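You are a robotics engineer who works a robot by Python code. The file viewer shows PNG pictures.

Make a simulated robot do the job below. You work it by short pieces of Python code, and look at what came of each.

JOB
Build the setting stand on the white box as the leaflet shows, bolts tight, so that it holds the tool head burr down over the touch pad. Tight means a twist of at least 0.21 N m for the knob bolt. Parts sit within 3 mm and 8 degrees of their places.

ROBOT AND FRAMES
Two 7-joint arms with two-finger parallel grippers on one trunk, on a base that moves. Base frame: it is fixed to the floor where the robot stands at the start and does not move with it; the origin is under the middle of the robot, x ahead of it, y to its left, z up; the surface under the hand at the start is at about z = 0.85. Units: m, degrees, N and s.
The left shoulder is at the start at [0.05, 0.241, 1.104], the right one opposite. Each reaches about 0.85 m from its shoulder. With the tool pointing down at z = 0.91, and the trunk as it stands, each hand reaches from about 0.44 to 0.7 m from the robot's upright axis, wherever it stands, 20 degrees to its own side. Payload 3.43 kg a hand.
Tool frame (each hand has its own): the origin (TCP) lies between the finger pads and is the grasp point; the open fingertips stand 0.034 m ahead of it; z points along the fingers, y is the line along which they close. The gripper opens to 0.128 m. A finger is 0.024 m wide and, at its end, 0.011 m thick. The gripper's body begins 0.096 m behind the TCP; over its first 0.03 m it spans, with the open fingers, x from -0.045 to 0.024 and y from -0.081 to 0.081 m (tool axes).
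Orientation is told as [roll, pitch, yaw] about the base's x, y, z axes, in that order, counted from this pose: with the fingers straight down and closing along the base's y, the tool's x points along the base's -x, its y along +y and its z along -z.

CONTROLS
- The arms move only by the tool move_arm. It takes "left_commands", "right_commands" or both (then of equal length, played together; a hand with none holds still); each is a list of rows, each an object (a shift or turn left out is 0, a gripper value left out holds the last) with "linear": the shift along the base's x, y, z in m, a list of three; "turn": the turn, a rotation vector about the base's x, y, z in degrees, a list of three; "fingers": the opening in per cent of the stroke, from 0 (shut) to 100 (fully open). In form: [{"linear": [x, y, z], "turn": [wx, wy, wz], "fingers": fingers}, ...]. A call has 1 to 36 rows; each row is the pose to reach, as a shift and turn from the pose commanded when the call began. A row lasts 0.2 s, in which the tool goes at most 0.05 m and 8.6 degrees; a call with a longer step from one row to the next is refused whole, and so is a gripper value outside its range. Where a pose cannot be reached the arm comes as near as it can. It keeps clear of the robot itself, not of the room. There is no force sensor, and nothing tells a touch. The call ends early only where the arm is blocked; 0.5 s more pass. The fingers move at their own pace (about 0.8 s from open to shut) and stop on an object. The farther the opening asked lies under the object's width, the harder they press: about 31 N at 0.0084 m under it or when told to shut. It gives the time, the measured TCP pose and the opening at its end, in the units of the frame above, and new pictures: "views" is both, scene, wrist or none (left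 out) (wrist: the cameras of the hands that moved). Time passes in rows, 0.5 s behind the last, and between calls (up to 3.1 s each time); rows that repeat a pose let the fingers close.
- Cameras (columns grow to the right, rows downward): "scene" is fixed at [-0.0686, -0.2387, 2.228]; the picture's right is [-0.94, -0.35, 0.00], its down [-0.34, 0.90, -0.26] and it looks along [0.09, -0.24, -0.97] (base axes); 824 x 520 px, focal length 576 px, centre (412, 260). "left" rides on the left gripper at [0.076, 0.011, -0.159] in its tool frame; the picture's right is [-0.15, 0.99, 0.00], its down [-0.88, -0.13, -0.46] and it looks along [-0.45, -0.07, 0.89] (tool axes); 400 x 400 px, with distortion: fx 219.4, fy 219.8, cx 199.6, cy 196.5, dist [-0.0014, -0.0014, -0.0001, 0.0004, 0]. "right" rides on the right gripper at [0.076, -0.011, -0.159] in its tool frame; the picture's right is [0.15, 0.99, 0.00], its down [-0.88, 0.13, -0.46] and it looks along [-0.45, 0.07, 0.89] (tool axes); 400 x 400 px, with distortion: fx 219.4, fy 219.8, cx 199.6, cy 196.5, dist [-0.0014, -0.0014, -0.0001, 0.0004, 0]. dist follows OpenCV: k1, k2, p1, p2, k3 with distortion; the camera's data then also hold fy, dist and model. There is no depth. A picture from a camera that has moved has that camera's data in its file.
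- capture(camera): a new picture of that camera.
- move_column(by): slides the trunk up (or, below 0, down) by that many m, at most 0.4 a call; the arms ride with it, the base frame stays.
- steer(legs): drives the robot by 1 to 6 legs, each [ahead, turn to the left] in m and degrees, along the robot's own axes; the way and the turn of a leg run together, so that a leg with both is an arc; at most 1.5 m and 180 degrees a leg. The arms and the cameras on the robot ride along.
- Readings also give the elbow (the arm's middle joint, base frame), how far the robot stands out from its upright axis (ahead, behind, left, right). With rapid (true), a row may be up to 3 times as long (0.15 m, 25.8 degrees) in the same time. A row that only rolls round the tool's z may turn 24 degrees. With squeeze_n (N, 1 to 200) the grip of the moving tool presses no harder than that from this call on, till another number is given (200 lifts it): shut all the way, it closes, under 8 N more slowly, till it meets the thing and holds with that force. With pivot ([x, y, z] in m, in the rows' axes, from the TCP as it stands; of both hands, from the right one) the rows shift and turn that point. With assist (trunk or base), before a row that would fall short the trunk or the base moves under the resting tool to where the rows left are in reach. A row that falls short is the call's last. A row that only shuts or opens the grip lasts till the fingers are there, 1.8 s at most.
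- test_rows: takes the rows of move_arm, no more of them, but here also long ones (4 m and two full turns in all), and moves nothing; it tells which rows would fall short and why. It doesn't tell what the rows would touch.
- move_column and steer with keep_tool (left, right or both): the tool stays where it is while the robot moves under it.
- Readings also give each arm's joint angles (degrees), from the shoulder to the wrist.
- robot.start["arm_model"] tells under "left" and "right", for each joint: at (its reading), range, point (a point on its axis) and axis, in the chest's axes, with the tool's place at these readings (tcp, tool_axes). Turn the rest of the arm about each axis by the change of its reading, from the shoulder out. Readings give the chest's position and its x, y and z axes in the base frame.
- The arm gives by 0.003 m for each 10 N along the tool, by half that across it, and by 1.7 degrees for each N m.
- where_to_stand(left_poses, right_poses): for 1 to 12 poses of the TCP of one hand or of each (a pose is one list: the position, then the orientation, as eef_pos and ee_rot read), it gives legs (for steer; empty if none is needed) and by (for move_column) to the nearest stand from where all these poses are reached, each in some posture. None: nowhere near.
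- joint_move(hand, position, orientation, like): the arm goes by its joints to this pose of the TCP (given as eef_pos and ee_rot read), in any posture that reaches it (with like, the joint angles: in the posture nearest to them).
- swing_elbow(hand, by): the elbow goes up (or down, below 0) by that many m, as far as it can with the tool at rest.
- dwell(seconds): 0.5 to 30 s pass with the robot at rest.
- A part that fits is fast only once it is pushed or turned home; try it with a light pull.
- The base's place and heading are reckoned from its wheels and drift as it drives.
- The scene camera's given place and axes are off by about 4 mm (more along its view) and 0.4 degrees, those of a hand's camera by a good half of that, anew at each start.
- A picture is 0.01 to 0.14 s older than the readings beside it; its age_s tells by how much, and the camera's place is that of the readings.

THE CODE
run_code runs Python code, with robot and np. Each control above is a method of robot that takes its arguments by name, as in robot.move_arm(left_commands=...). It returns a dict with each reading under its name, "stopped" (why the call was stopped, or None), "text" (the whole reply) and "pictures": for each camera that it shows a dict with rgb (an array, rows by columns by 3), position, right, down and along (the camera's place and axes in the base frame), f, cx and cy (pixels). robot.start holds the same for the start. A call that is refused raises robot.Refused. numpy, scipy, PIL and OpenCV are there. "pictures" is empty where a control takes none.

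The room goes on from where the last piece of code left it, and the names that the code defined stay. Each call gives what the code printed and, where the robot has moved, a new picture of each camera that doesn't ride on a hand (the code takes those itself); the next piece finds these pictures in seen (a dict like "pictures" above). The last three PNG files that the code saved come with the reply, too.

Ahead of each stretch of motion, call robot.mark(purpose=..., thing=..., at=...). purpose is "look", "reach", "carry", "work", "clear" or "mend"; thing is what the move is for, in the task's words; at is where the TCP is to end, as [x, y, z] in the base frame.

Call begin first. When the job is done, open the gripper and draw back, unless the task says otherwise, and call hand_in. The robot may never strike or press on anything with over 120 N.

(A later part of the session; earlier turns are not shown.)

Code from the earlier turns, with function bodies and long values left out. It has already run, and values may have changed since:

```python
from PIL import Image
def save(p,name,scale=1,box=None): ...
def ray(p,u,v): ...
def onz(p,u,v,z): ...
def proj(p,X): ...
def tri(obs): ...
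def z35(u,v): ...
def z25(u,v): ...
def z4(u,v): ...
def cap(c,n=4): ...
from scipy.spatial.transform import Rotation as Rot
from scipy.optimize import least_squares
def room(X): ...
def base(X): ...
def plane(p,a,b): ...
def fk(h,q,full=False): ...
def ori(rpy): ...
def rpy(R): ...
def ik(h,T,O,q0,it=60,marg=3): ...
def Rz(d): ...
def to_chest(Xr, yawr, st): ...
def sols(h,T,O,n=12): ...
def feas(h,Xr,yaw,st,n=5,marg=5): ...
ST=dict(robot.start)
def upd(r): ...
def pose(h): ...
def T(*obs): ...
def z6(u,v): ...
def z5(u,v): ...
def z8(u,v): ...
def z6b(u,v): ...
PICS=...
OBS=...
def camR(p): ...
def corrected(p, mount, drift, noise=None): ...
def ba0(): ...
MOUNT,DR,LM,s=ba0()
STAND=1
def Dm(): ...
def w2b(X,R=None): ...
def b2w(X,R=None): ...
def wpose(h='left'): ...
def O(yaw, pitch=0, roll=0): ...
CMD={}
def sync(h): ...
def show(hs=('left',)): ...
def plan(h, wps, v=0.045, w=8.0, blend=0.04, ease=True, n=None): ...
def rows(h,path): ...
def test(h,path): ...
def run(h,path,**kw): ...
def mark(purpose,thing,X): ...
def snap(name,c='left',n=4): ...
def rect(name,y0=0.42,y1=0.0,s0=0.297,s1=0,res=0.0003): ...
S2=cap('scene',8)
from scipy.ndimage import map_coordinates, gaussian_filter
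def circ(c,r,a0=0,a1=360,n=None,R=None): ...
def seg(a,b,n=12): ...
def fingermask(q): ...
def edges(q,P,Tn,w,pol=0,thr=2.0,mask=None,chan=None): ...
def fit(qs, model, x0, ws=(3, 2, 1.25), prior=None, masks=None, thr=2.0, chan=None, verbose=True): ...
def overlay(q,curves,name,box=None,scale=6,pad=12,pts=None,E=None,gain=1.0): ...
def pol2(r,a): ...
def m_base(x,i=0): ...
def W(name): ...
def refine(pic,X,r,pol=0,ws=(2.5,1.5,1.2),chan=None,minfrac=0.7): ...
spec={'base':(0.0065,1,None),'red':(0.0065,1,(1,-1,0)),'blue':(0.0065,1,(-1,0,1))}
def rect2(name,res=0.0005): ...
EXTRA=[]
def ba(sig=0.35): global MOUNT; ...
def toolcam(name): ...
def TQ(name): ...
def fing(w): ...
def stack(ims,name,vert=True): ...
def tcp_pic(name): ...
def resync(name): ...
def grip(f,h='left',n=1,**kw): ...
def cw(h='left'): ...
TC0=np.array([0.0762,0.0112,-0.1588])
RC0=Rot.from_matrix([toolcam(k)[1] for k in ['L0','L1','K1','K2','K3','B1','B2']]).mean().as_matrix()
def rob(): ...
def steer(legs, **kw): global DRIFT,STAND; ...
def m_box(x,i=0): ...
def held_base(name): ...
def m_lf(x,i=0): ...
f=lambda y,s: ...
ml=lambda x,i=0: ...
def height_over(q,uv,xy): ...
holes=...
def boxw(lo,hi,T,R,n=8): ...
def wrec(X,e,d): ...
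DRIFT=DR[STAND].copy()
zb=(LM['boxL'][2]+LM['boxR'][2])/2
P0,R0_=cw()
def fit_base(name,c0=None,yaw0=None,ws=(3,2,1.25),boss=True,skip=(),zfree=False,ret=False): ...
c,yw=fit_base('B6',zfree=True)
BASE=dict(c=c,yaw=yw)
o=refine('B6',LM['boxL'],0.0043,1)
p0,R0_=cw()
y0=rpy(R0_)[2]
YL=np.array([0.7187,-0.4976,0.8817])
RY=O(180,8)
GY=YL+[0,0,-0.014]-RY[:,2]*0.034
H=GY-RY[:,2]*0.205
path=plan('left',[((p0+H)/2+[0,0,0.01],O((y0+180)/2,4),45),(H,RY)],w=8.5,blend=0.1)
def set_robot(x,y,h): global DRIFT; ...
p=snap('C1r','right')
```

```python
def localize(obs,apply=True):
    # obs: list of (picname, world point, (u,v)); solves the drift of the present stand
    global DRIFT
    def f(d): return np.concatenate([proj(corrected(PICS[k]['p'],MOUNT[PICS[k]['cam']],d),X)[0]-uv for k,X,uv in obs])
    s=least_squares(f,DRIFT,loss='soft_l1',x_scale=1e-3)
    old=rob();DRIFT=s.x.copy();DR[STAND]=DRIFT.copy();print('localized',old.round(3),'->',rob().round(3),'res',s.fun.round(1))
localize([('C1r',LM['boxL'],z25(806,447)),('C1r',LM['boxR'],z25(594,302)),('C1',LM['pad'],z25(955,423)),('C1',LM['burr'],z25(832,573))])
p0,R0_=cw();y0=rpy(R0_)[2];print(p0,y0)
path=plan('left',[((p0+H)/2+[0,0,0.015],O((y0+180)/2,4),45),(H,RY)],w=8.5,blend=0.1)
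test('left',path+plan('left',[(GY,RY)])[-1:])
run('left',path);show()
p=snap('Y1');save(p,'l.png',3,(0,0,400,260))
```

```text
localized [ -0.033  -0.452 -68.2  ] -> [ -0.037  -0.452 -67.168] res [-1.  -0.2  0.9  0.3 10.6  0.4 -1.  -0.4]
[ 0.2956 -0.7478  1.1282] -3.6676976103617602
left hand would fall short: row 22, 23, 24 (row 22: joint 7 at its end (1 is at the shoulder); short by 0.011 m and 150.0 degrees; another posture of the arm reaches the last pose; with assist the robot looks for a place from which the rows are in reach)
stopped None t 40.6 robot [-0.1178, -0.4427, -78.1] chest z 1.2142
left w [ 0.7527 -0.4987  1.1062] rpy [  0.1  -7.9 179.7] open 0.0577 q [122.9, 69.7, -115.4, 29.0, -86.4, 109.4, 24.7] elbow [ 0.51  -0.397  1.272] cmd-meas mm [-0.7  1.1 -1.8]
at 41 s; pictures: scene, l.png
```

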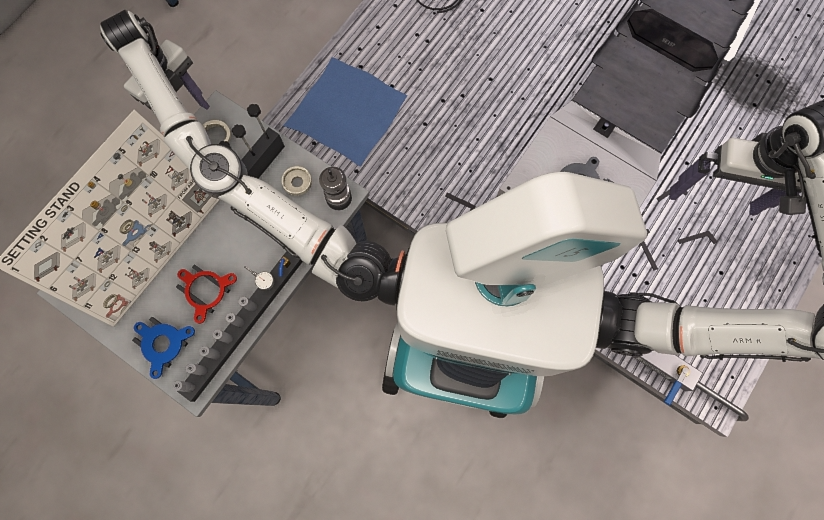

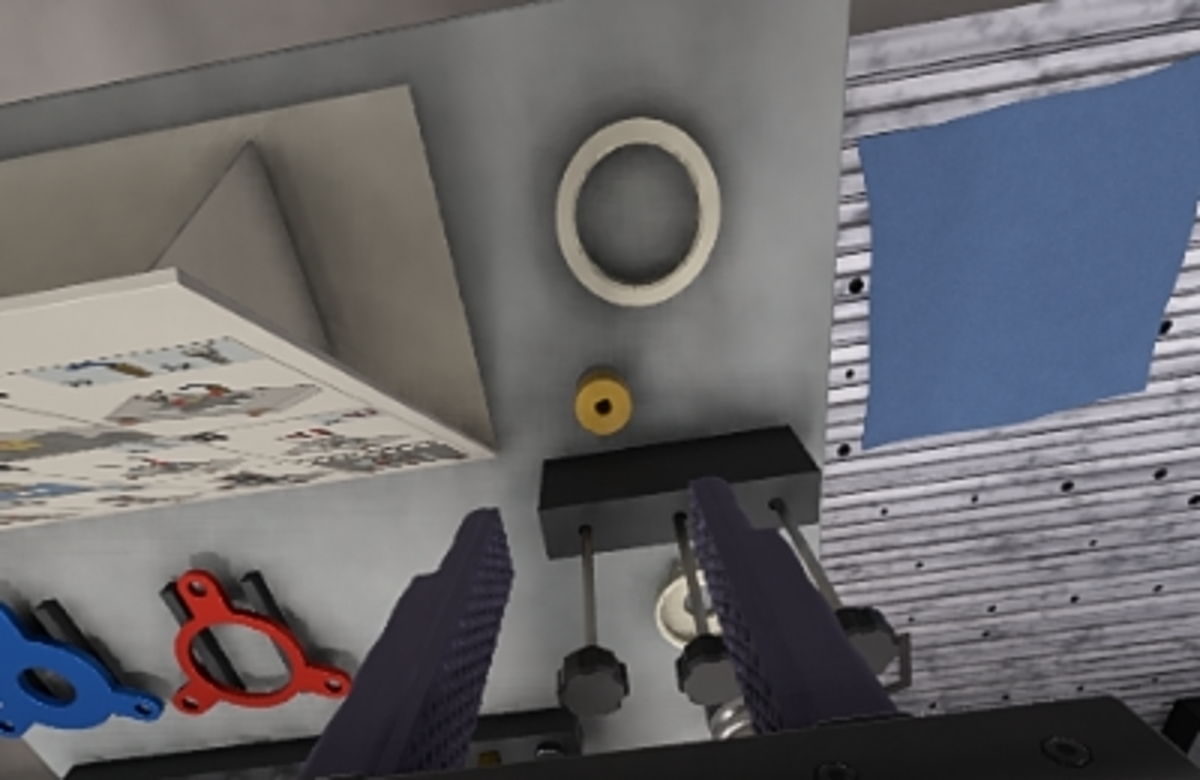

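```python
def rows(h,path):
    p0,R0=CMD[h];rr=[];prev=np.zeros(3)
    for p,R,f in path:
        v=Rot.from_matrix(R@R0.T).as_rotvec();a=np.linalg.norm(v)
        if a>1e-6:
            v=min([v*(1+2*np.pi*k/a) for k in (-1,0,1)],key=lambda u:np.linalg.norm(u-prev))
        prev=v;d={'linear':[float(x) for x in p-p0],'turn':[float(x) for x in np.degrees(v)]}
        if f is not None:d['fingers']=float(f)
        rr.append(d)
    return rr
def test(h,path):
    while len(path)>36: path=path[::-2][::-1]
    t=robot.test_rows(**{h+'_commands':rows(h,path)})['text'];print(t);return t.startswith('every')
def z3(u,v): return (u/3,v/3)
localize([('Y1',LM['yellow'],z3(603,406)),('Y1',LM['redC'],z3(199,586)),('Y1',LM['redA'],z3(333,685)),('Y1',LM['redB'],z3(192,697)),('Y1',LM['blueA'],z3(147,707))])
for n in ['redA','redB','redC','blueA']:
    o=refine('Y1',LM[n],0.006,1,chan=spec[n[:-1]][2])
    if o: OBS[n]['Y1']=o[0]
for k in ['Y1','L1']:
    o=refine(k,LM['yellow'],0.004,1,chan=(1,0.5,-1));print(k,o)
    if o: OBS['yellow'][k]=o[0]
LM['ring']=np.array([0.808,-0.529,0.868]);OBS['ring']={}
for k in ['Y1','S3','K2','K3']:
    q=W(k)
    x=fit(q,lambda x,i:[circ([x[0],x[1],0.868],x[2],n=80)+(1,)],[0.808,-0.529,0.033],ws=(4,2,1.2));OBS['ring'][k]=tuple(proj(q,[x[0],x[1],0.868])[0])
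OBS['knob1']={'S':z8(311,458),'Y1':z3(592,688)};LM['knob1']=np.array([0.663,-0.48,1.05])
OBS['hole1']={'S':z8(435,650),'L1':z6b(587,833),'Y1':z3(585,530),'K3':z25(77,373)};LM['hole1']=holes[0]
OBS['hole2']={'S':z8(549,515),'L1':z6b(505,903),'Y1':z3(680,517)};LM['hole2']=holes[1]
OBS['hole3']={'S':z8(665,383),'L1':z6b(430,968),'Y1':z3(776,505)};LM['hole3']=holes[2]
OBS['leafTop']={'S':(134.5,109.5),'Y1':z3(176,269)};LM['leafTop']=np.array([0.843,-0.43,1.11])
OBS['pad']['C1']=z25(955,423);OBS['burr']['C1']=z25(832,573);OBS['boxL']['C1r']=z25(806,447);OBS['boxR']['C1r']=z25(594,302)
ba();DRIFT=DR[STAND].copy()
for n in ['yellow','ring','knob1','hole1','hole2','hole3','leafTop','leafA','pad','burr']: print(n,LM[n],{k:np.round(proj(W(k),LM[n])[0]-uv,1) for k,uv in OBS[n].items()})
q=W('Y1');zy=LM['yellow'][2]
my=lambda x,i=0:[circ([x[0],x[1],zy],x[2],-180,180,n=40),circ([x[0],x[1],zy],x[3],n=16)]
xy=fit(q,my,[*LM['yellow'][:2],0.0155,0.004],chan=(1,0.5,-1))
overlay(q,my(xy),'o.png',scale=10,pad=25);print(tcp_pic('Y1')[0])
```

```text
localized [ -0.037  -0.452 -67.168] -> [ -0.042  -0.448 -67.202] res [ 0.  -0.1  0.   0.4  0.6 -0.7  0.   1.4 -0.7 -0.6]
Y1 ((np.float64(201.11653498111428), np.float64(135.69725033055047)), np.float64(0.004022623481309447))
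L1 ((np.float64(262.22999024300026), np.float64(225.64652233064717)), np.float64(0.0031511774934460043))
fit [ 0.8069 -0.529   0.0319] n 80 med px 0.1
fit [ 0.808  -0.5294  0.0322] n 77 med px 0.1
fit [ 0.8062 -0.5274  0.0317] n 80 med px 0.15
fit [ 0.806  -0.5272  0.0315] n 80 med px 0.16
rms 0.42594582905356493 left [-0.9037 -0.8649 -0.7504 -0.6348 -0.0187 -0.9724] sd [0.8698 0.9535 0.7722 1.7124 1.4008 1.4639]
yellow [ 0.7201 -0.4993  0.88  ] {'L1': array([-0.2, -0.1]), 'K2': array([0., 0.]), 'Y1': array([0., 0.])}
ring [ 0.8108 -0.5302  0.8656] {'Y1': array([-0.2, -0. ]), 'S3': array([-0. , -0.1]), 'K2': array([0. , 0.1]), 'K3': array([-0.2, -0.2])}
knob1 [ 0.6622 -0.4816  1.0501] {'S': array([-0.,  0.]), 'Y1': array([0., 0.])}
hole1 [ 0.6636 -0.4795  0.9192] {'S': array([0.4, 0.2]), 'L1': array([-0.5, -0.2]), 'Y1': array([ 0.1, -0. ]), 'K3': array([0.1, 0.2])}
hole2 [ 0.6639 -0.5344  0.92  ] {'S': array([ 0., -0.]), 'L1': array([-0.1,  0. ]), 'Y1': array([-0.1, -0. ])}
hole3 [ 0.6629 -0.5893  0.9198] {'S': array([-0.3,  0.1]), 'L1': array([-0.5,  0. ]), 'Y1': array([ 0., -0.])}
leafTop [ 0.8414 -0.4279  1.1129] {'S': array([-0.3,  0. ]), 'Y1': array([0.1, 0. ])}
leafA [ 0.6914 -0.4257  0.8549] {'S': array([-0.1,  0.4]), 'L0': array([ 0.1, -0. ]), 'R0': array([-1.5, -0. ]), 'L1': array([-0.1,  0.2])}
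pad [ 0.4392 -0.4154  0.8827] {'R0': array([ 0.2, -0.6]), 'L1': array([0.3, 0.5]), 'C1': array([0. , 0.1])}
burr [ 0.4472 -0.5797  1.0216] {'S': array([ 0.2, -0.1]), 'L1': array([ 0.1, -0.2]), 'R1': array([0.2, 0.2]), 'C1': array([-0., -0.])}
fit [ 0.72   -0.4992  0.016   0.004 ] n 56 med px 0.06
[ 0.7531 -0.4977  1.1054]
at 41 s; pictures: o.png
```

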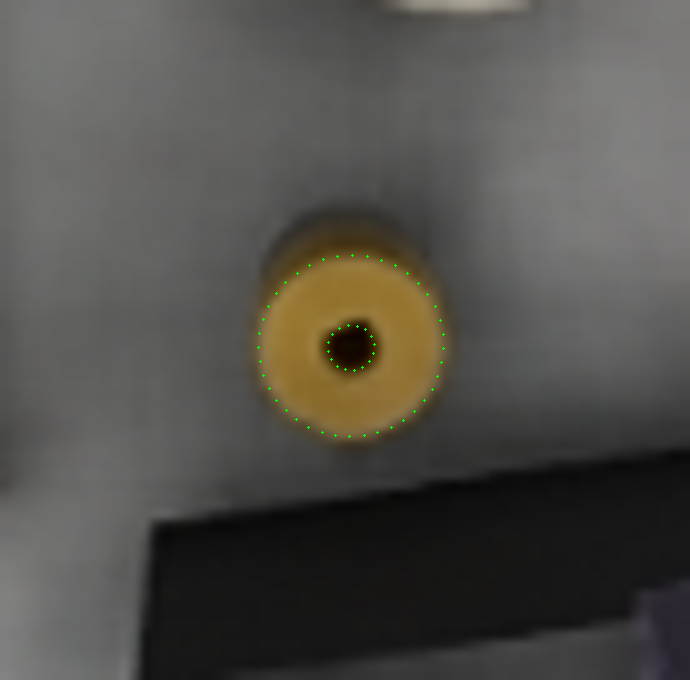

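```python
resync('Y1')
YL=np.array([xy[0],xy[1],zy]);GY=YL+[0,0,-0.0115]-RY[:,2]*0.034
path=plan('left',[(GY-RY[:,2]*0.17,RY),(GY,RY)],v=0.035);path+=[(path[-1][0],path[-1][1],None),(path[-1][0],path[-1][1],0)]
if test('left',path): run('left',path)
show();p=snap('Y2');print(GY,tcp_pic('Y2')[0])
save(p,'l.png',3,(0,0,400,260))
```

```text
every row is in reach
stopped None t 43.2 robot [-0.1178, -0.4427, -78.1] chest z 1.2142
left w [ 0.7242 -0.4978  0.9029] rpy [   0.1   -8.1 -179.9] open 0.0312 q [96.6, 81.5, -117.7, 51.8, -71.0, 80.8, 34.3] elbow [ 0.508 -0.344  1.213] cmd-meas mm [ 0.5 -1.5 -0.7]
[ 0.7247 -0.4992  0.9022] [ 0.7251 -0.4981  0.9023]
at 43 s; pictures: scene, l.png
```

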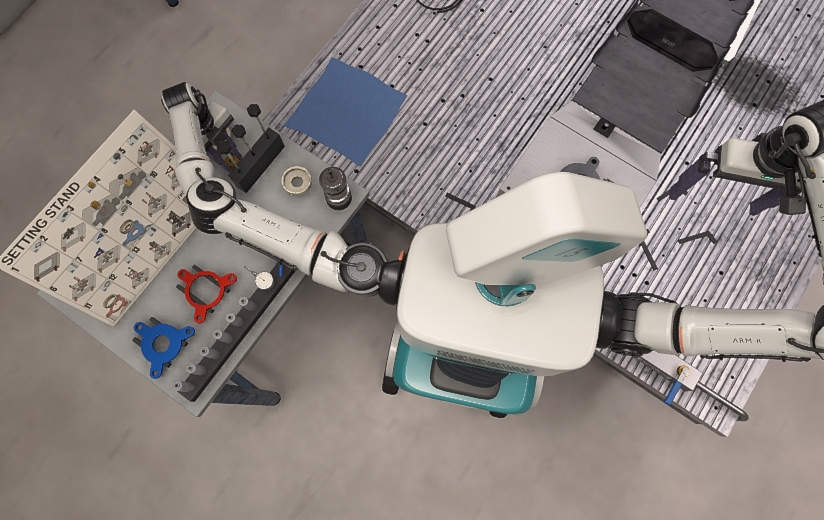

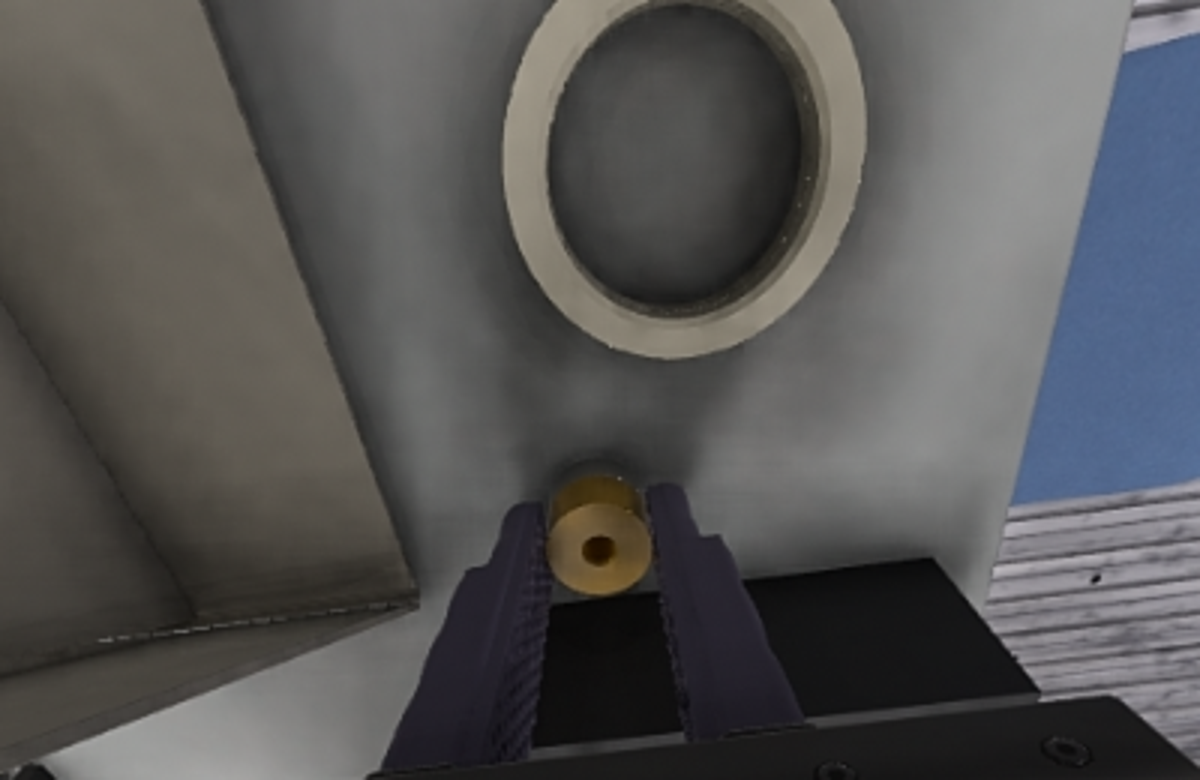

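```python
def after(legs):
    x,y,h=rob();h=np.radians(h)
    for d,t in legs:
        t=np.radians(t);c=d*np.sinc(t/2/np.pi);x+=c*np.cos(h+t/2);y+=c*np.sin(h+t/2);h+=t
    return np.array([x,y,np.degrees(h)])
def pre(X,R,legs):
    a=rob();b=after(legs);Q=Rz(a[2]-b[2]);return Q@(np.array(X)-[b[0],b[1],0])+[a[0],a[1],0],Q@R
def held_circ(name,c0,Rp,rs,chan=None,arcs=None,prior=(1,1,1),ws=(3,2,1.2),show=None):
    # circles (dz,r) of a held part; Rp: part axes in the tool frame; returns the part's origin in the tool frame
    t=TQ(name)
    m=lambda x,i=0:[circ(x+Rp[:,2]*c[0],c[1],*(c[2] if len(c)>2 else (0,360)),R=Rp) for c in rs]
    x=fit(t,m,c0,chan=chan,prior=prior,ws=ws,masks=[fingermask(t)] if chan is None else None)
    if show: overlay(t,m(x),show,scale=10,pad=20,gain=1.5)
    return x
Tp,Rp_=tcp_pic('Y2');RP=Rp_.T@np.eye(3)
c0=Rp_.T@(YL-Tp);print(c0)
HY=held_circ('Y2',c0,RP,[(0,0.016),(0,0.004)],chan=(1,.5,-1),prior=(1,1,0.001))
legs=[[-0.04,-43]]
RB=O(110,8)
def tcp_for(Xpart,R,h): return np.array(Xpart)-R@h
Hb=tcp_for(BASE['c']+[0,0,0.030+0.06],RB,HY);Xc,Rc=pre(Hb,RB,legs);print(Hb,Xc,rpy(Rc))
mark('carry','yellow touch pad body',tcp_for(BASE['c']+[0,0,0.030],RB,HY))
P0,_=cw();up=P0-RY[:,2]*0.245
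path=plan('left',[(up,RY),((0.60,-0.58,1.135),O(172,8)),(Xc,Rc)],blend=0.045)
if test('left',path) and run('left',path):
    steer(legs);show();p=snap('Y3');save(p,'l.png',3,(0,0,400,260))
```

```text
[-0.002   0.0012  0.0228]
fit [-0.002  -0.0011  0.0225] n 113 med px 0.14
[-0.0379 -0.902   1.0855] [ 0.2958 -0.8097  1.0855] [  0.  -8. 153.]
every row is in reach
reckoned [  -0.043   -0.414 -109.425] commanded [  -0.038   -0.414 -110.025]
stopped None t 50.4 robot [-0.1155, -0.4033, -120.5] chest z 1.2112
left w [-0.0325 -0.9002  1.0841] rpy [ -0.1  -8.4 110.4] open 0.0312 q [123.6, 35.1, -117.9, 93.1, -54.8, 82.6, 88.7] elbow [ 0.254 -0.812  1.35 ] cmd-meas mm [0. 0. 0.]
at 50 s; pictures: scene, l.png
```

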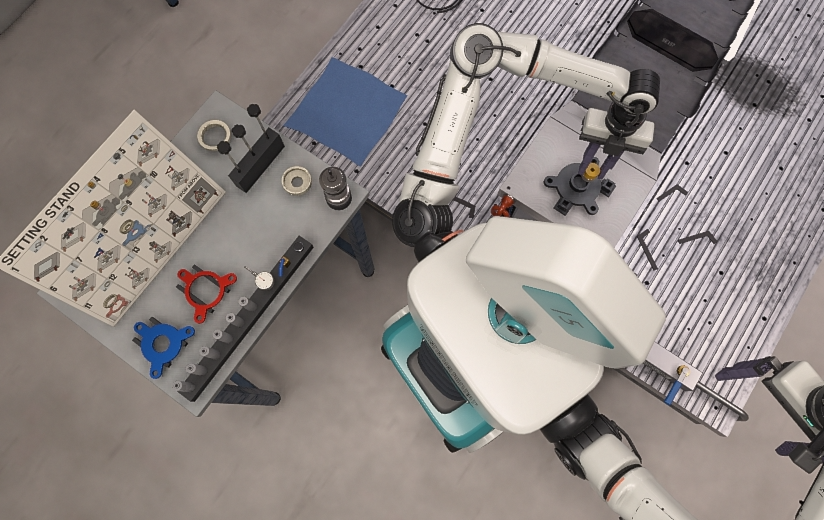

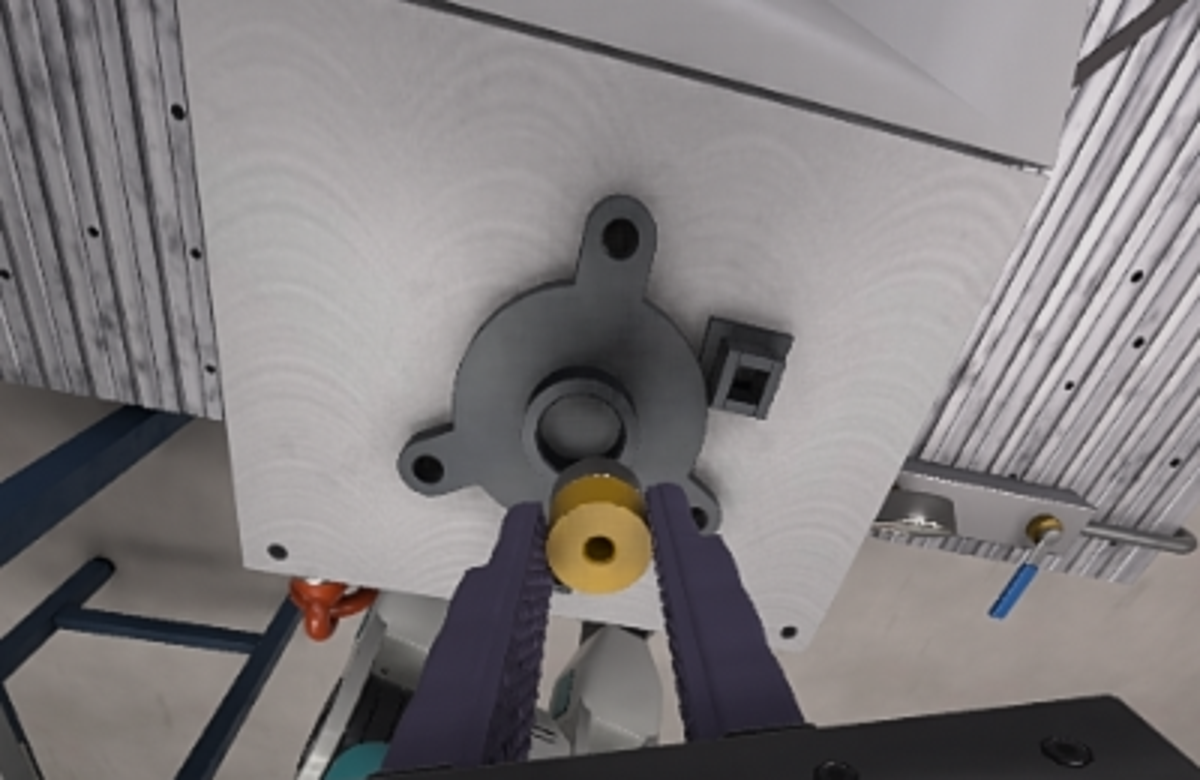

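```python
# held things lie midway between the fingers: use that to pin the camera mount sideways
YC=[]
def add_yc(name,X):
    YC.append((proj(TQ(name),X)[0],X[2]))
def yc_res(M):
    m=M['left'];R=RC0@Rot.from_rotvec(m[3:]).as_matrix();q=dict(PICS['B1']['p']);q.update(position=TC0+RC0@m[:3],right=R[:,0],down=R[:,1],along=R[:,2])
    return np.array([onz(q,*uv,z)[1]/0.0002 for uv,z in YC])
add_yc('B5',held_base('B5')[:3]);add_yc('Y2',HY);EXTRA[:]=[yc_res]
def find_hole(name,X,r,win=14):
    # darkest blob of the expected size near the predicted place
    q=W(name);u,v=proj(q,X)[0];rp=r*q['f']/((X-q['position'])@q['along']);g=q['rgb'].astype(float).mean(2)
    d=gaussian_filter(g,rp*1.6)-gaussian_filter(g,rp*0.6);d[fingermask(q)]=-99
    yy,xx=np.mgrid[:400,:400]+.5;d[np.hypot(xx-u,yy-v)>win]=-99;i,j=np.unravel_index(d.argmax(),d.shape)
    if d.max()<8: return None
    o=refine(name,onz(q,j+.5,i+.5,X[2]),r,1);return o[0] if o else None
def loc_box(name,win=14):
    obs=[]
    for n in ('boxL','boxR'):
        uv=find_hole(name,LM[n],0.0043,win)
        if uv: obs.append((name,LM[n],uv));OBS[n][name]=uv
    if len(obs)==2: localize(obs)
    else: print('box holes seen',len(obs))
loc_box('Y3');ba();DRIFT=DR[STAND].copy()
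HY2=held_circ('Y2',HY,RP,[(0,0.016),(0,0.004)],chan=(1,.5,-1),prior=(1,1,0.001))
HY3=held_circ('Y3',HY,RP,[(0,0.016),(0,0.004)],chan=(1,.5,-1),prior=(1,1,0.001))
Tp,Rp_=tcp_pic('Y2');print('expected',Rp_.T@(LM['yellow']-Tp))
for k in ['B5','B6','Y3']:
    c,yw=fit_base(k,zfree=True,skip=(2,) if k=='Y3' else ())
print(LM['boxL'],LM['boxR'])
t=TQ('Y3');mm=lambda x,i=0:[circ(HY3+RP[:,2]*x[0],x[1],-60,60,R=RP)]
xx=fit(t,mm,[-0.03,0.016],prior=[1,1e-5]);a=overlay(t,mm(xx)+[circ(HY3,0.016,R=RP)],None,scale=10,pad=18,gain=1.5)
b=overlay(W('Y3'),fit_base.curves,None,scale=6,pad=5,gain=1.5);stack([a,b],'o.png',vert=False)
```

```text
fit [ 0.     -0.0009  0.0364 -0.0002 -0.0001 -0.0006] n 207 med px 0.13
B5 in tool mm [ 0.0143 -0.8799 36.4499] deg [-0.1019 -0.0482 -0.3365]
localized [  -0.038   -0.414 -110.025] -> [  -0.042   -0.411 -110.642] res [-0.4  0.   0.4  0.2]
rms 0.4272260116347607 left [ 0.0492 -1.0448 -0.6526 -0.8966 -0.0827 -0.9401] sd [0.3188 0.9426 0.7677 1.6597 1.3922 1.4577]
fit [-0.002  -0.0001  0.0226] n 113 med px 0.14
fit [-0.0017 -0.      0.0226] n 117 med px 0.17
expected [-0.0019  0.0017  0.0228]
fit [-0.0354 -0.8958  0.9759 -0.0918] n 119 med px 0.32
fit [-0.0348 -0.8966  0.9733 -0.0909] n 184 med px 0.13
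fit [-0.0342 -0.8972  0.9728 -0.091 ] n 169 med px 0.18
[ 0.0961 -0.7998  0.9592] [-0.1661 -0.7989  0.9596]
fit [-0.031  0.016] n 29 med px 0.14
at 50 s; pictures: o.png
```

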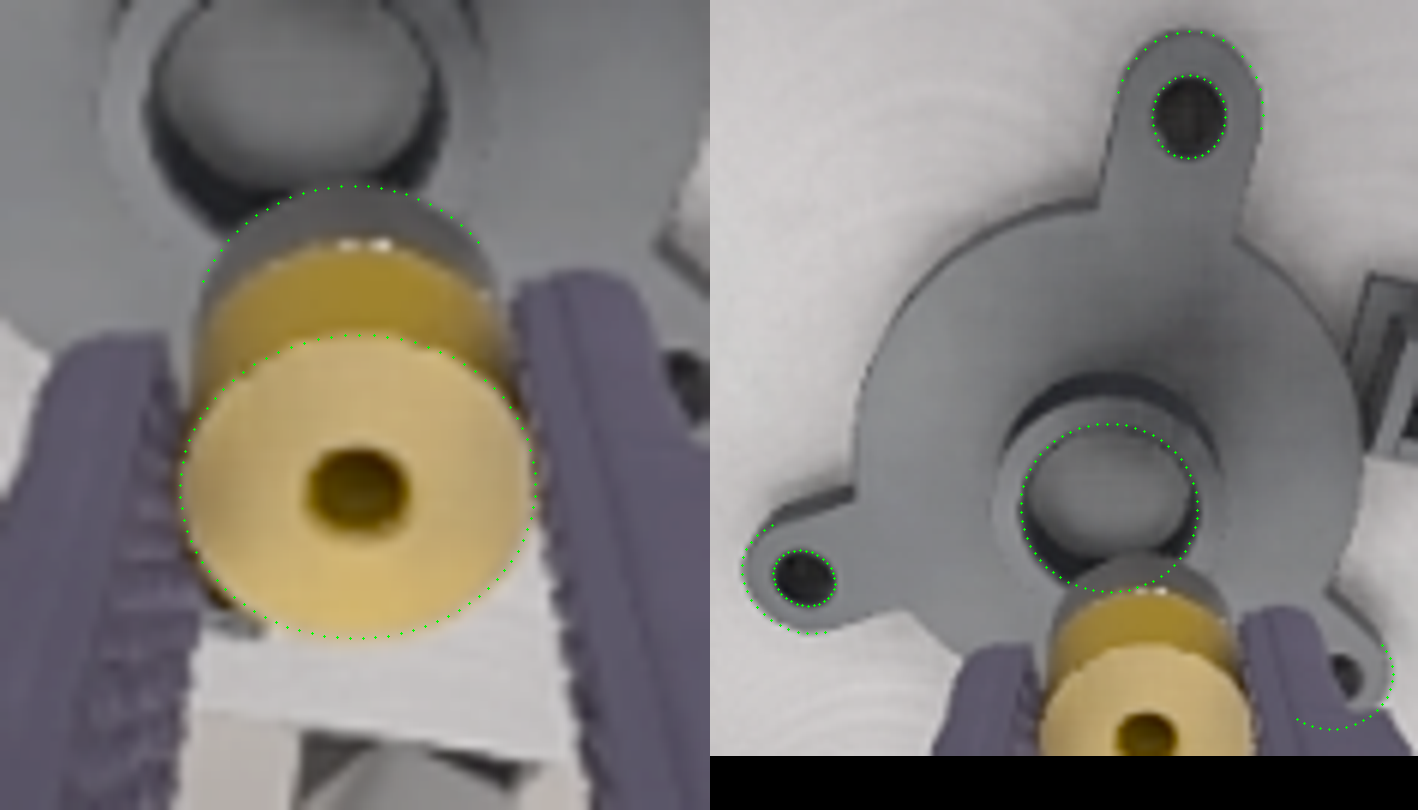

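```python
BASE=dict(c=c.copy(),yaw=yw)
resync('Y3');HB=HY3+RP[:,2]*(-0.0305)
G=tcp_for(BASE['c']+[0,0,0.014+0.004],RB,HB)
run('left',plan('left',[(G,RB)],v=0.022));show()
p=snap('Y4');c,yw=fit_base('Y4',zfree=True,boss=False,skip=(2,));Tp,Rp_=tcp_pic('Y4')
print('part bottom - socket mm',(Tp+Rp_@HB-c)*1e3,'tool rpy',rpy(Rp_))
overlay(W('Y4'),fit_base.curves+[circ(c+[0,0,.014],.0172)],'o.png',scale=6,pad=5,gain=1.5)
```

```text
stopped None t 51.5 robot [-0.1155, -0.4033, -120.5] chest z 1.2112
left w [-0.0328 -0.9015  1.0433] rpy [ -0.2  -8.  110.1] open 0.0312 q [120.0, 36.4, -119.9, 95.5, -58.7, 78.0, 89.0] elbow [ 0.253 -0.818  1.333] cmd-meas mm [ 0.3 -0.1  0.1]
fit [-0.0325 -0.8973  0.9726 -0.0911] n 109 med px 0.14
part bottom - socket mm [ 0.4825 -0.0624 17.3081] tool rpy [ -0.2524  -7.9762 109.9391]
at 52 s; pictures: scene, o.png
```

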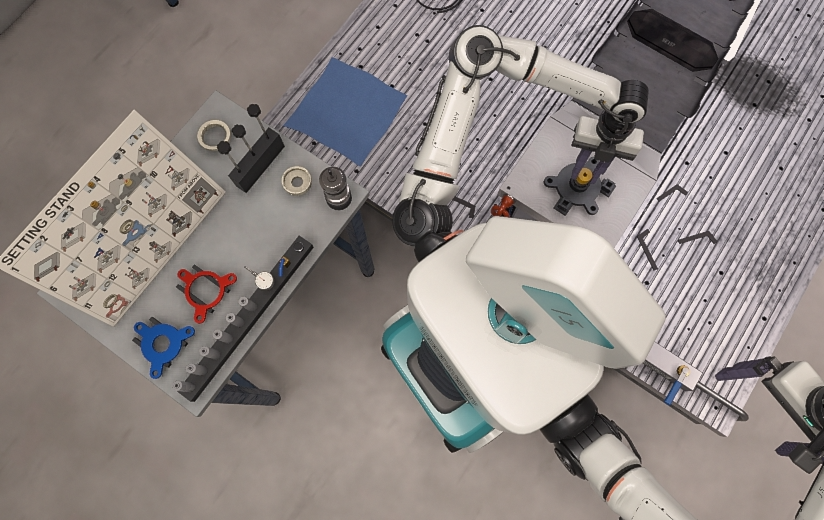

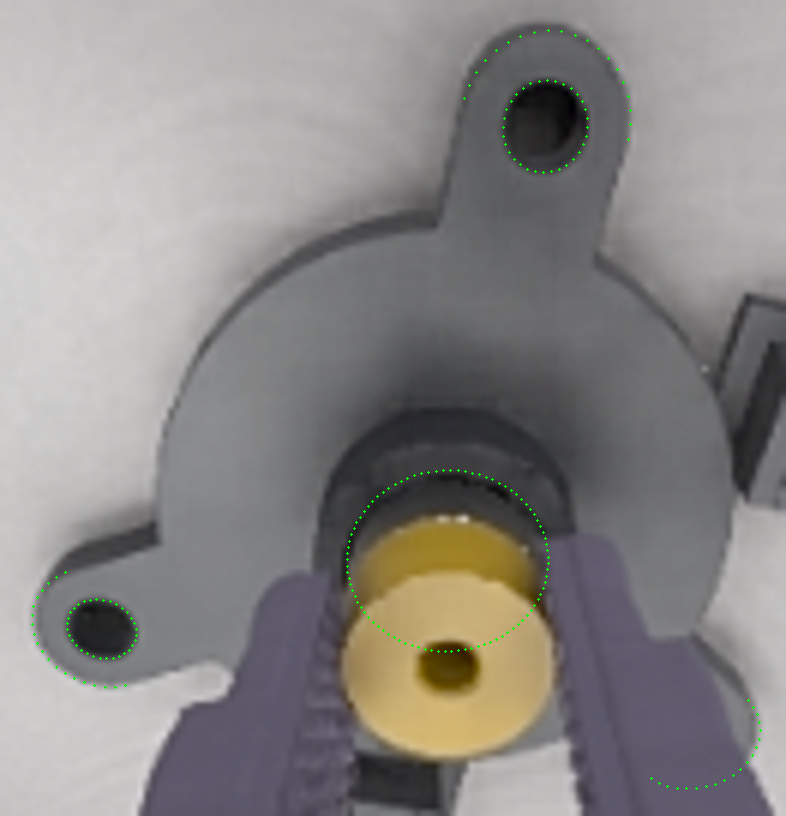

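```python
resync('Y4');BASE=dict(c=c.copy(),yaw=yw)
def zpath(G,R,dzs,f=None): return [(*w2b(np.array(G)+[0,0,dz],R),f) for dz in dzs]
G=tcp_for(c,RB,HB);mark('work','yellow touch pad body',G)
run('left',zpath(G,RB,[0.016,0.012,0.007,0.002,-0.002,-0.005]));show()
p=snap('Y5');c,yw=fit_base('Y5',zfree=True,boss=False,skip=(2,));Tp,Rp_=tcp_pic('Y5')
HY5=held_circ('Y5',HY3,RP,[(0,0.016),(0,0.004)],chan=(1,.5,-1),prior=(1,1,0.001))
print('part bottom - socket mm',(Tp+Rp_@HB-c)*1e3,'tool rpy',rpy(Rp_),'cmd-tcp',(cw()[0]-Tp)*1e3)
overlay(W('Y5'),fit_base.curves+[circ(c+[0,0,.014],.0172)],'o.png',scale=6,pad=5,gain=1.5)
```

```text
stopped None t 53.1 robot [-0.1155, -0.4033, -120.5] chest z 1.2114
left w [-0.034  -0.9014  1.0247] rpy [  0.2  -7.9 110. ] open 0.0312 q [118.2, 36.6, -120.5, 96.4, -60.3, 75.6, 89.5] elbow [ 0.252 -0.821  1.326] cmd-meas mm [ 3.1 -0.3 -4.4]
fit [-0.0336 -0.8973  0.9726 -0.0911] n 99 med px 0.11
fit [-0.0014  0.0001  0.0218] n 118 med px 0.14
part bottom - socket mm [-0.7531  0.53   -0.0536] tool rpy [  0.1565  -7.9531 109.8447] cmd-tcp [ 1.7519 -0.6076 -4.8901]
at 53 s; pictures: scene, o.png
```

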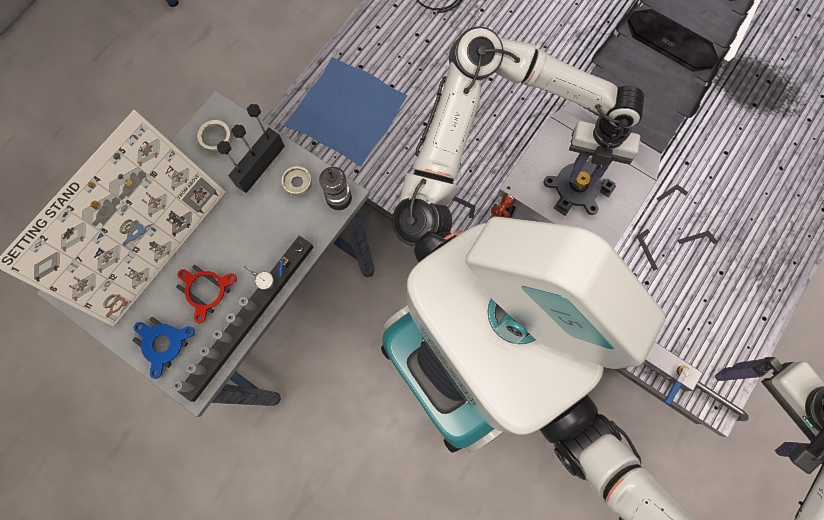

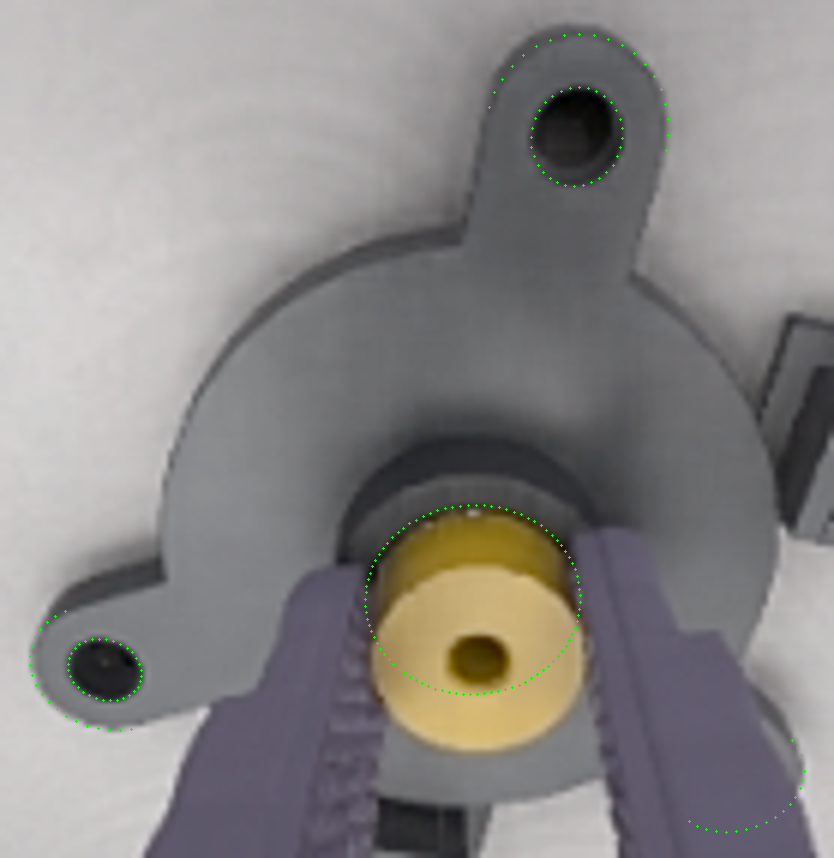

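```python
run('left',zpath(G,RB,[0.0,0.003]));show()
p=snap('Y6');c6,yw6=fit_base('Y6',zfree=True,boss=False,skip=(2,));Tp,Rp_=tcp_pic('Y6')
HY6=held_circ('Y6',HY3,RP,[(0,0.016),(0,0.004)],chan=(1,.5,-1),prior=(1,1,0.001))
print('part bottom - socket mm',(Tp+Rp_@HB-c6)*1e3,'cmd-tcp',(cw()[0]-Tp)*1e3)
for k in ('Y5','Y6'): print(k,[find_hole(k,LM[n],0.0043) for n in ('boxL','boxR')],find_hole(k,c+pol2(.068,yw),.0064))
```

```text
stopped None t 53.8 robot [-0.1155, -0.4033, -120.5] chest z 1.2111
left w [-0.0333 -0.9011  1.0292] rpy [  0.2  -7.9 110. ] open 0.0312 q [118.7, 36.8, -120.3, 96.5, -60.2, 76.0, 89.5] elbow [ 0.249 -0.822  1.328] cmd-meas mm [ 2.4 -0.6 -0.9]
fit [-0.0346 -0.8962  0.9729 -0.0911] n 105 med px 0.11
fit [-0.0014  0.0001  0.0218] n 118 med px 0.14
part bottom - socket mm [-0.3338  0.2992  3.559 ] cmd-tcp [ 2.2806 -1.5796 -0.8002]
Y5 [(np.float64(79.2600747480851), np.float64(213.39051994332002)), None] (np.float64(216.1394569473559), np.float64(96.09860263624716))
Y6 [(np.float64(80.68544048392258), np.float64(211.77569842100812)), None] (np.float64(216.261192927642), np.float64(95.67495184247042))
at 54 s; pictures: scene
```

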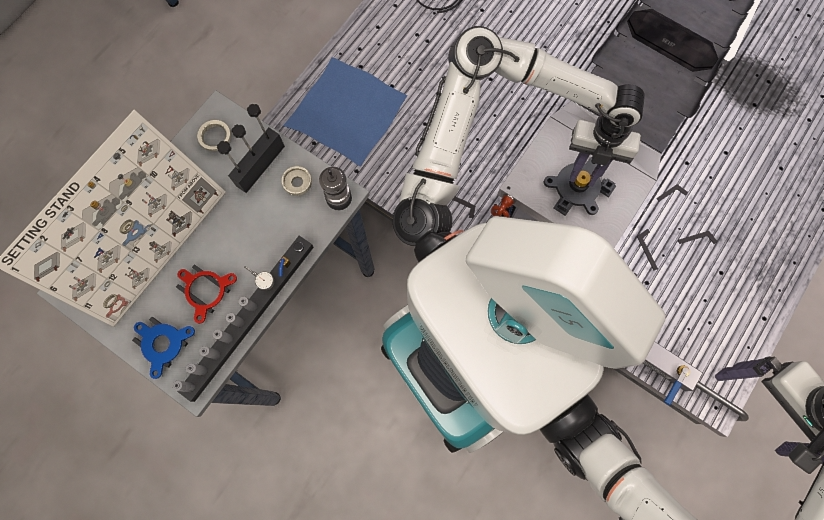

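```python
ims=[]
for k,c0,y0,a in [('B1',[0.578,-0.3636,0.8635],0,0),('B6',[-0.0348,-0.8966,0.9733],-91,-50),('Y3',[-0.0342,-0.8972,0.9728],-91,110)]:
    cc,yy=fit_base(k,np.array(c0),y0,zfree=True,skip=(2,) if k=='Y3' else ());q=W(k)
    mm=lambda x,i=0:[circ(cc+[0,0,x[0]],0.0172,a-50,a+50)+(-1,)]
    xx=fit(q,mm,[0.0]);ims.append(overlay(q,mm(xx)+[circ(cc+[0,0,.014],.0172)],None,scale=10,pad=8,gain=1.8))
stack(ims,'o.png',vert=False)
a=Image.fromarray(rect('K2',y0=0.175,y1=0.09,res=0.0001,s0=0.245,s1=0.18));b=Image.fromarray(rect('K1',y0=0.255,y1=0.17,res=0.0001,s0=0.275,s1=0.18));stack([a,b],'leaf.png',vert=False)
```

```text
fit [ 0.5786 -0.3627  0.8631  0.0001] n 217 med px 0.11
fit [-0.0012] n 25 med px 0.11
fit [-0.0348 -0.8966  0.9733 -0.0909] n 184 med px 0.13
fit [-0.0026] n 25 med px 0.15
fit [-0.0342 -0.8972  0.9728 -0.091 ] n 169 med px 0.18
fit [-0.0019] n 19 med px 0.1
at 54 s; pictures: o.png, leaf.png
```

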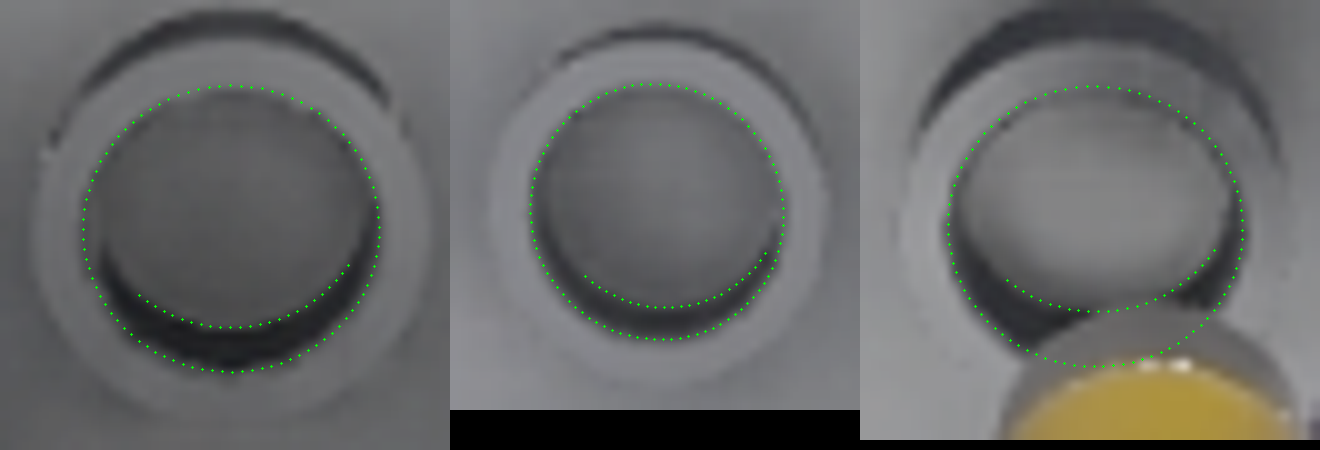

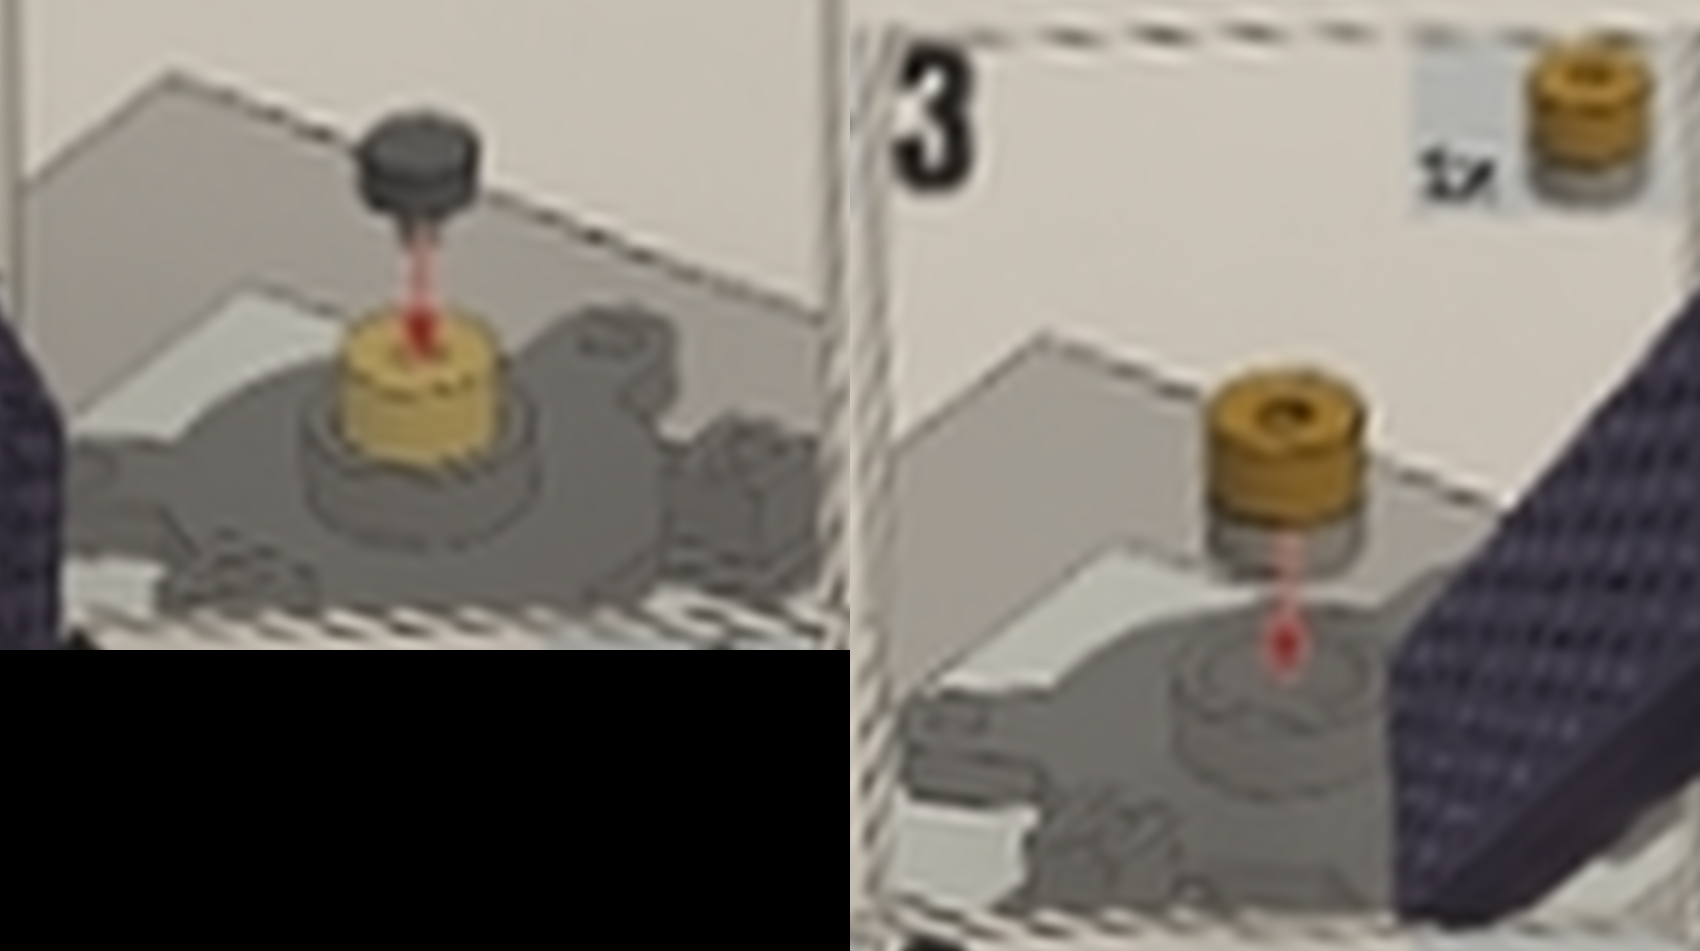

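```python
run('left',zpath(G,RB,[-0.002,-0.007,-0.011,-0.011]));show()
p=snap('Y7');c7,yw7=fit_base('Y7',zfree=True,boss=False,skip=(2,));Tp,Rp_=tcp_pic('Y7')
HY7=held_circ('Y7',HY6,RP,[(0,0.016),(0,0.004)],chan=(1,.5,-1),prior=(1,1,0.002))
print('pressed: part top - base mm',(Tp+Rp_@HY7-c7)*1e3,'cmd-tcp',(cw()[0]-Tp)*1e3)
run('left',zpath(G,RB,[-0.003,0.002]))
p=snap('Y8');c8,yw8=fit_base('Y8',zfree=True,boss=False,skip=(2,));Tp,Rp_=tcp_pic('Y8')
HY8=held_circ('Y8',HY7,RP,[(0,0.016),(0,0.004)],chan=(1,.5,-1),prior=(1,1,0.002))
print('pulled: part top - base mm',(Tp+Rp_@HY8-c8)*1e3,'cmd-tcp',(cw()[0]-Tp)*1e3)
a=Image.fromarray(PICS['Y7']['p']['rgb']).crop((150,120,250,220)).resize((700,700),Image.BICUBIC);b=Image.fromarray(PICS['Y8']['p']['rgb']).crop((150,120,250,220)).resize((700,700),Image.BICUBIC);stack([a,b],'o.png',vert=False)
```

```text
stopped None t 54.7 robot [-0.1154, -0.4032, -120.5] chest z 1.2125
left w [-0.0339 -0.8995  1.0265] rpy [  0.3  -7.9 110. ] open 0.0312 q [117.9, 36.7, -120.3, 96.2, -60.5, 75.6, 89.2] elbow [ 0.251 -0.821  1.326] cmd-meas mm [  3.   -2.3 -12.2]
fit [-0.0329 -0.8963  0.9729 -0.0911] n 100 med px 0.11
fit [-0.0012  0.0001  0.0213] n 118 med px 0.13
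pressed: part top - base mm [-0.4067 -0.1765 31.5645] cmd-tcp [  0.8497  -1.4519 -11.1851]
fit [-0.0343 -0.8975  0.9726 -0.0911] n 102 med px 0.1
fit [-0.0013  0.0001  0.0213] n 118 med px 0.13
pulled: part top - base mm [ 0.0218 -0.379  33.8573] cmd-tcp [ 1.8366  0.0287 -0.1903]
at 55 s; pictures: scene, o.png
```

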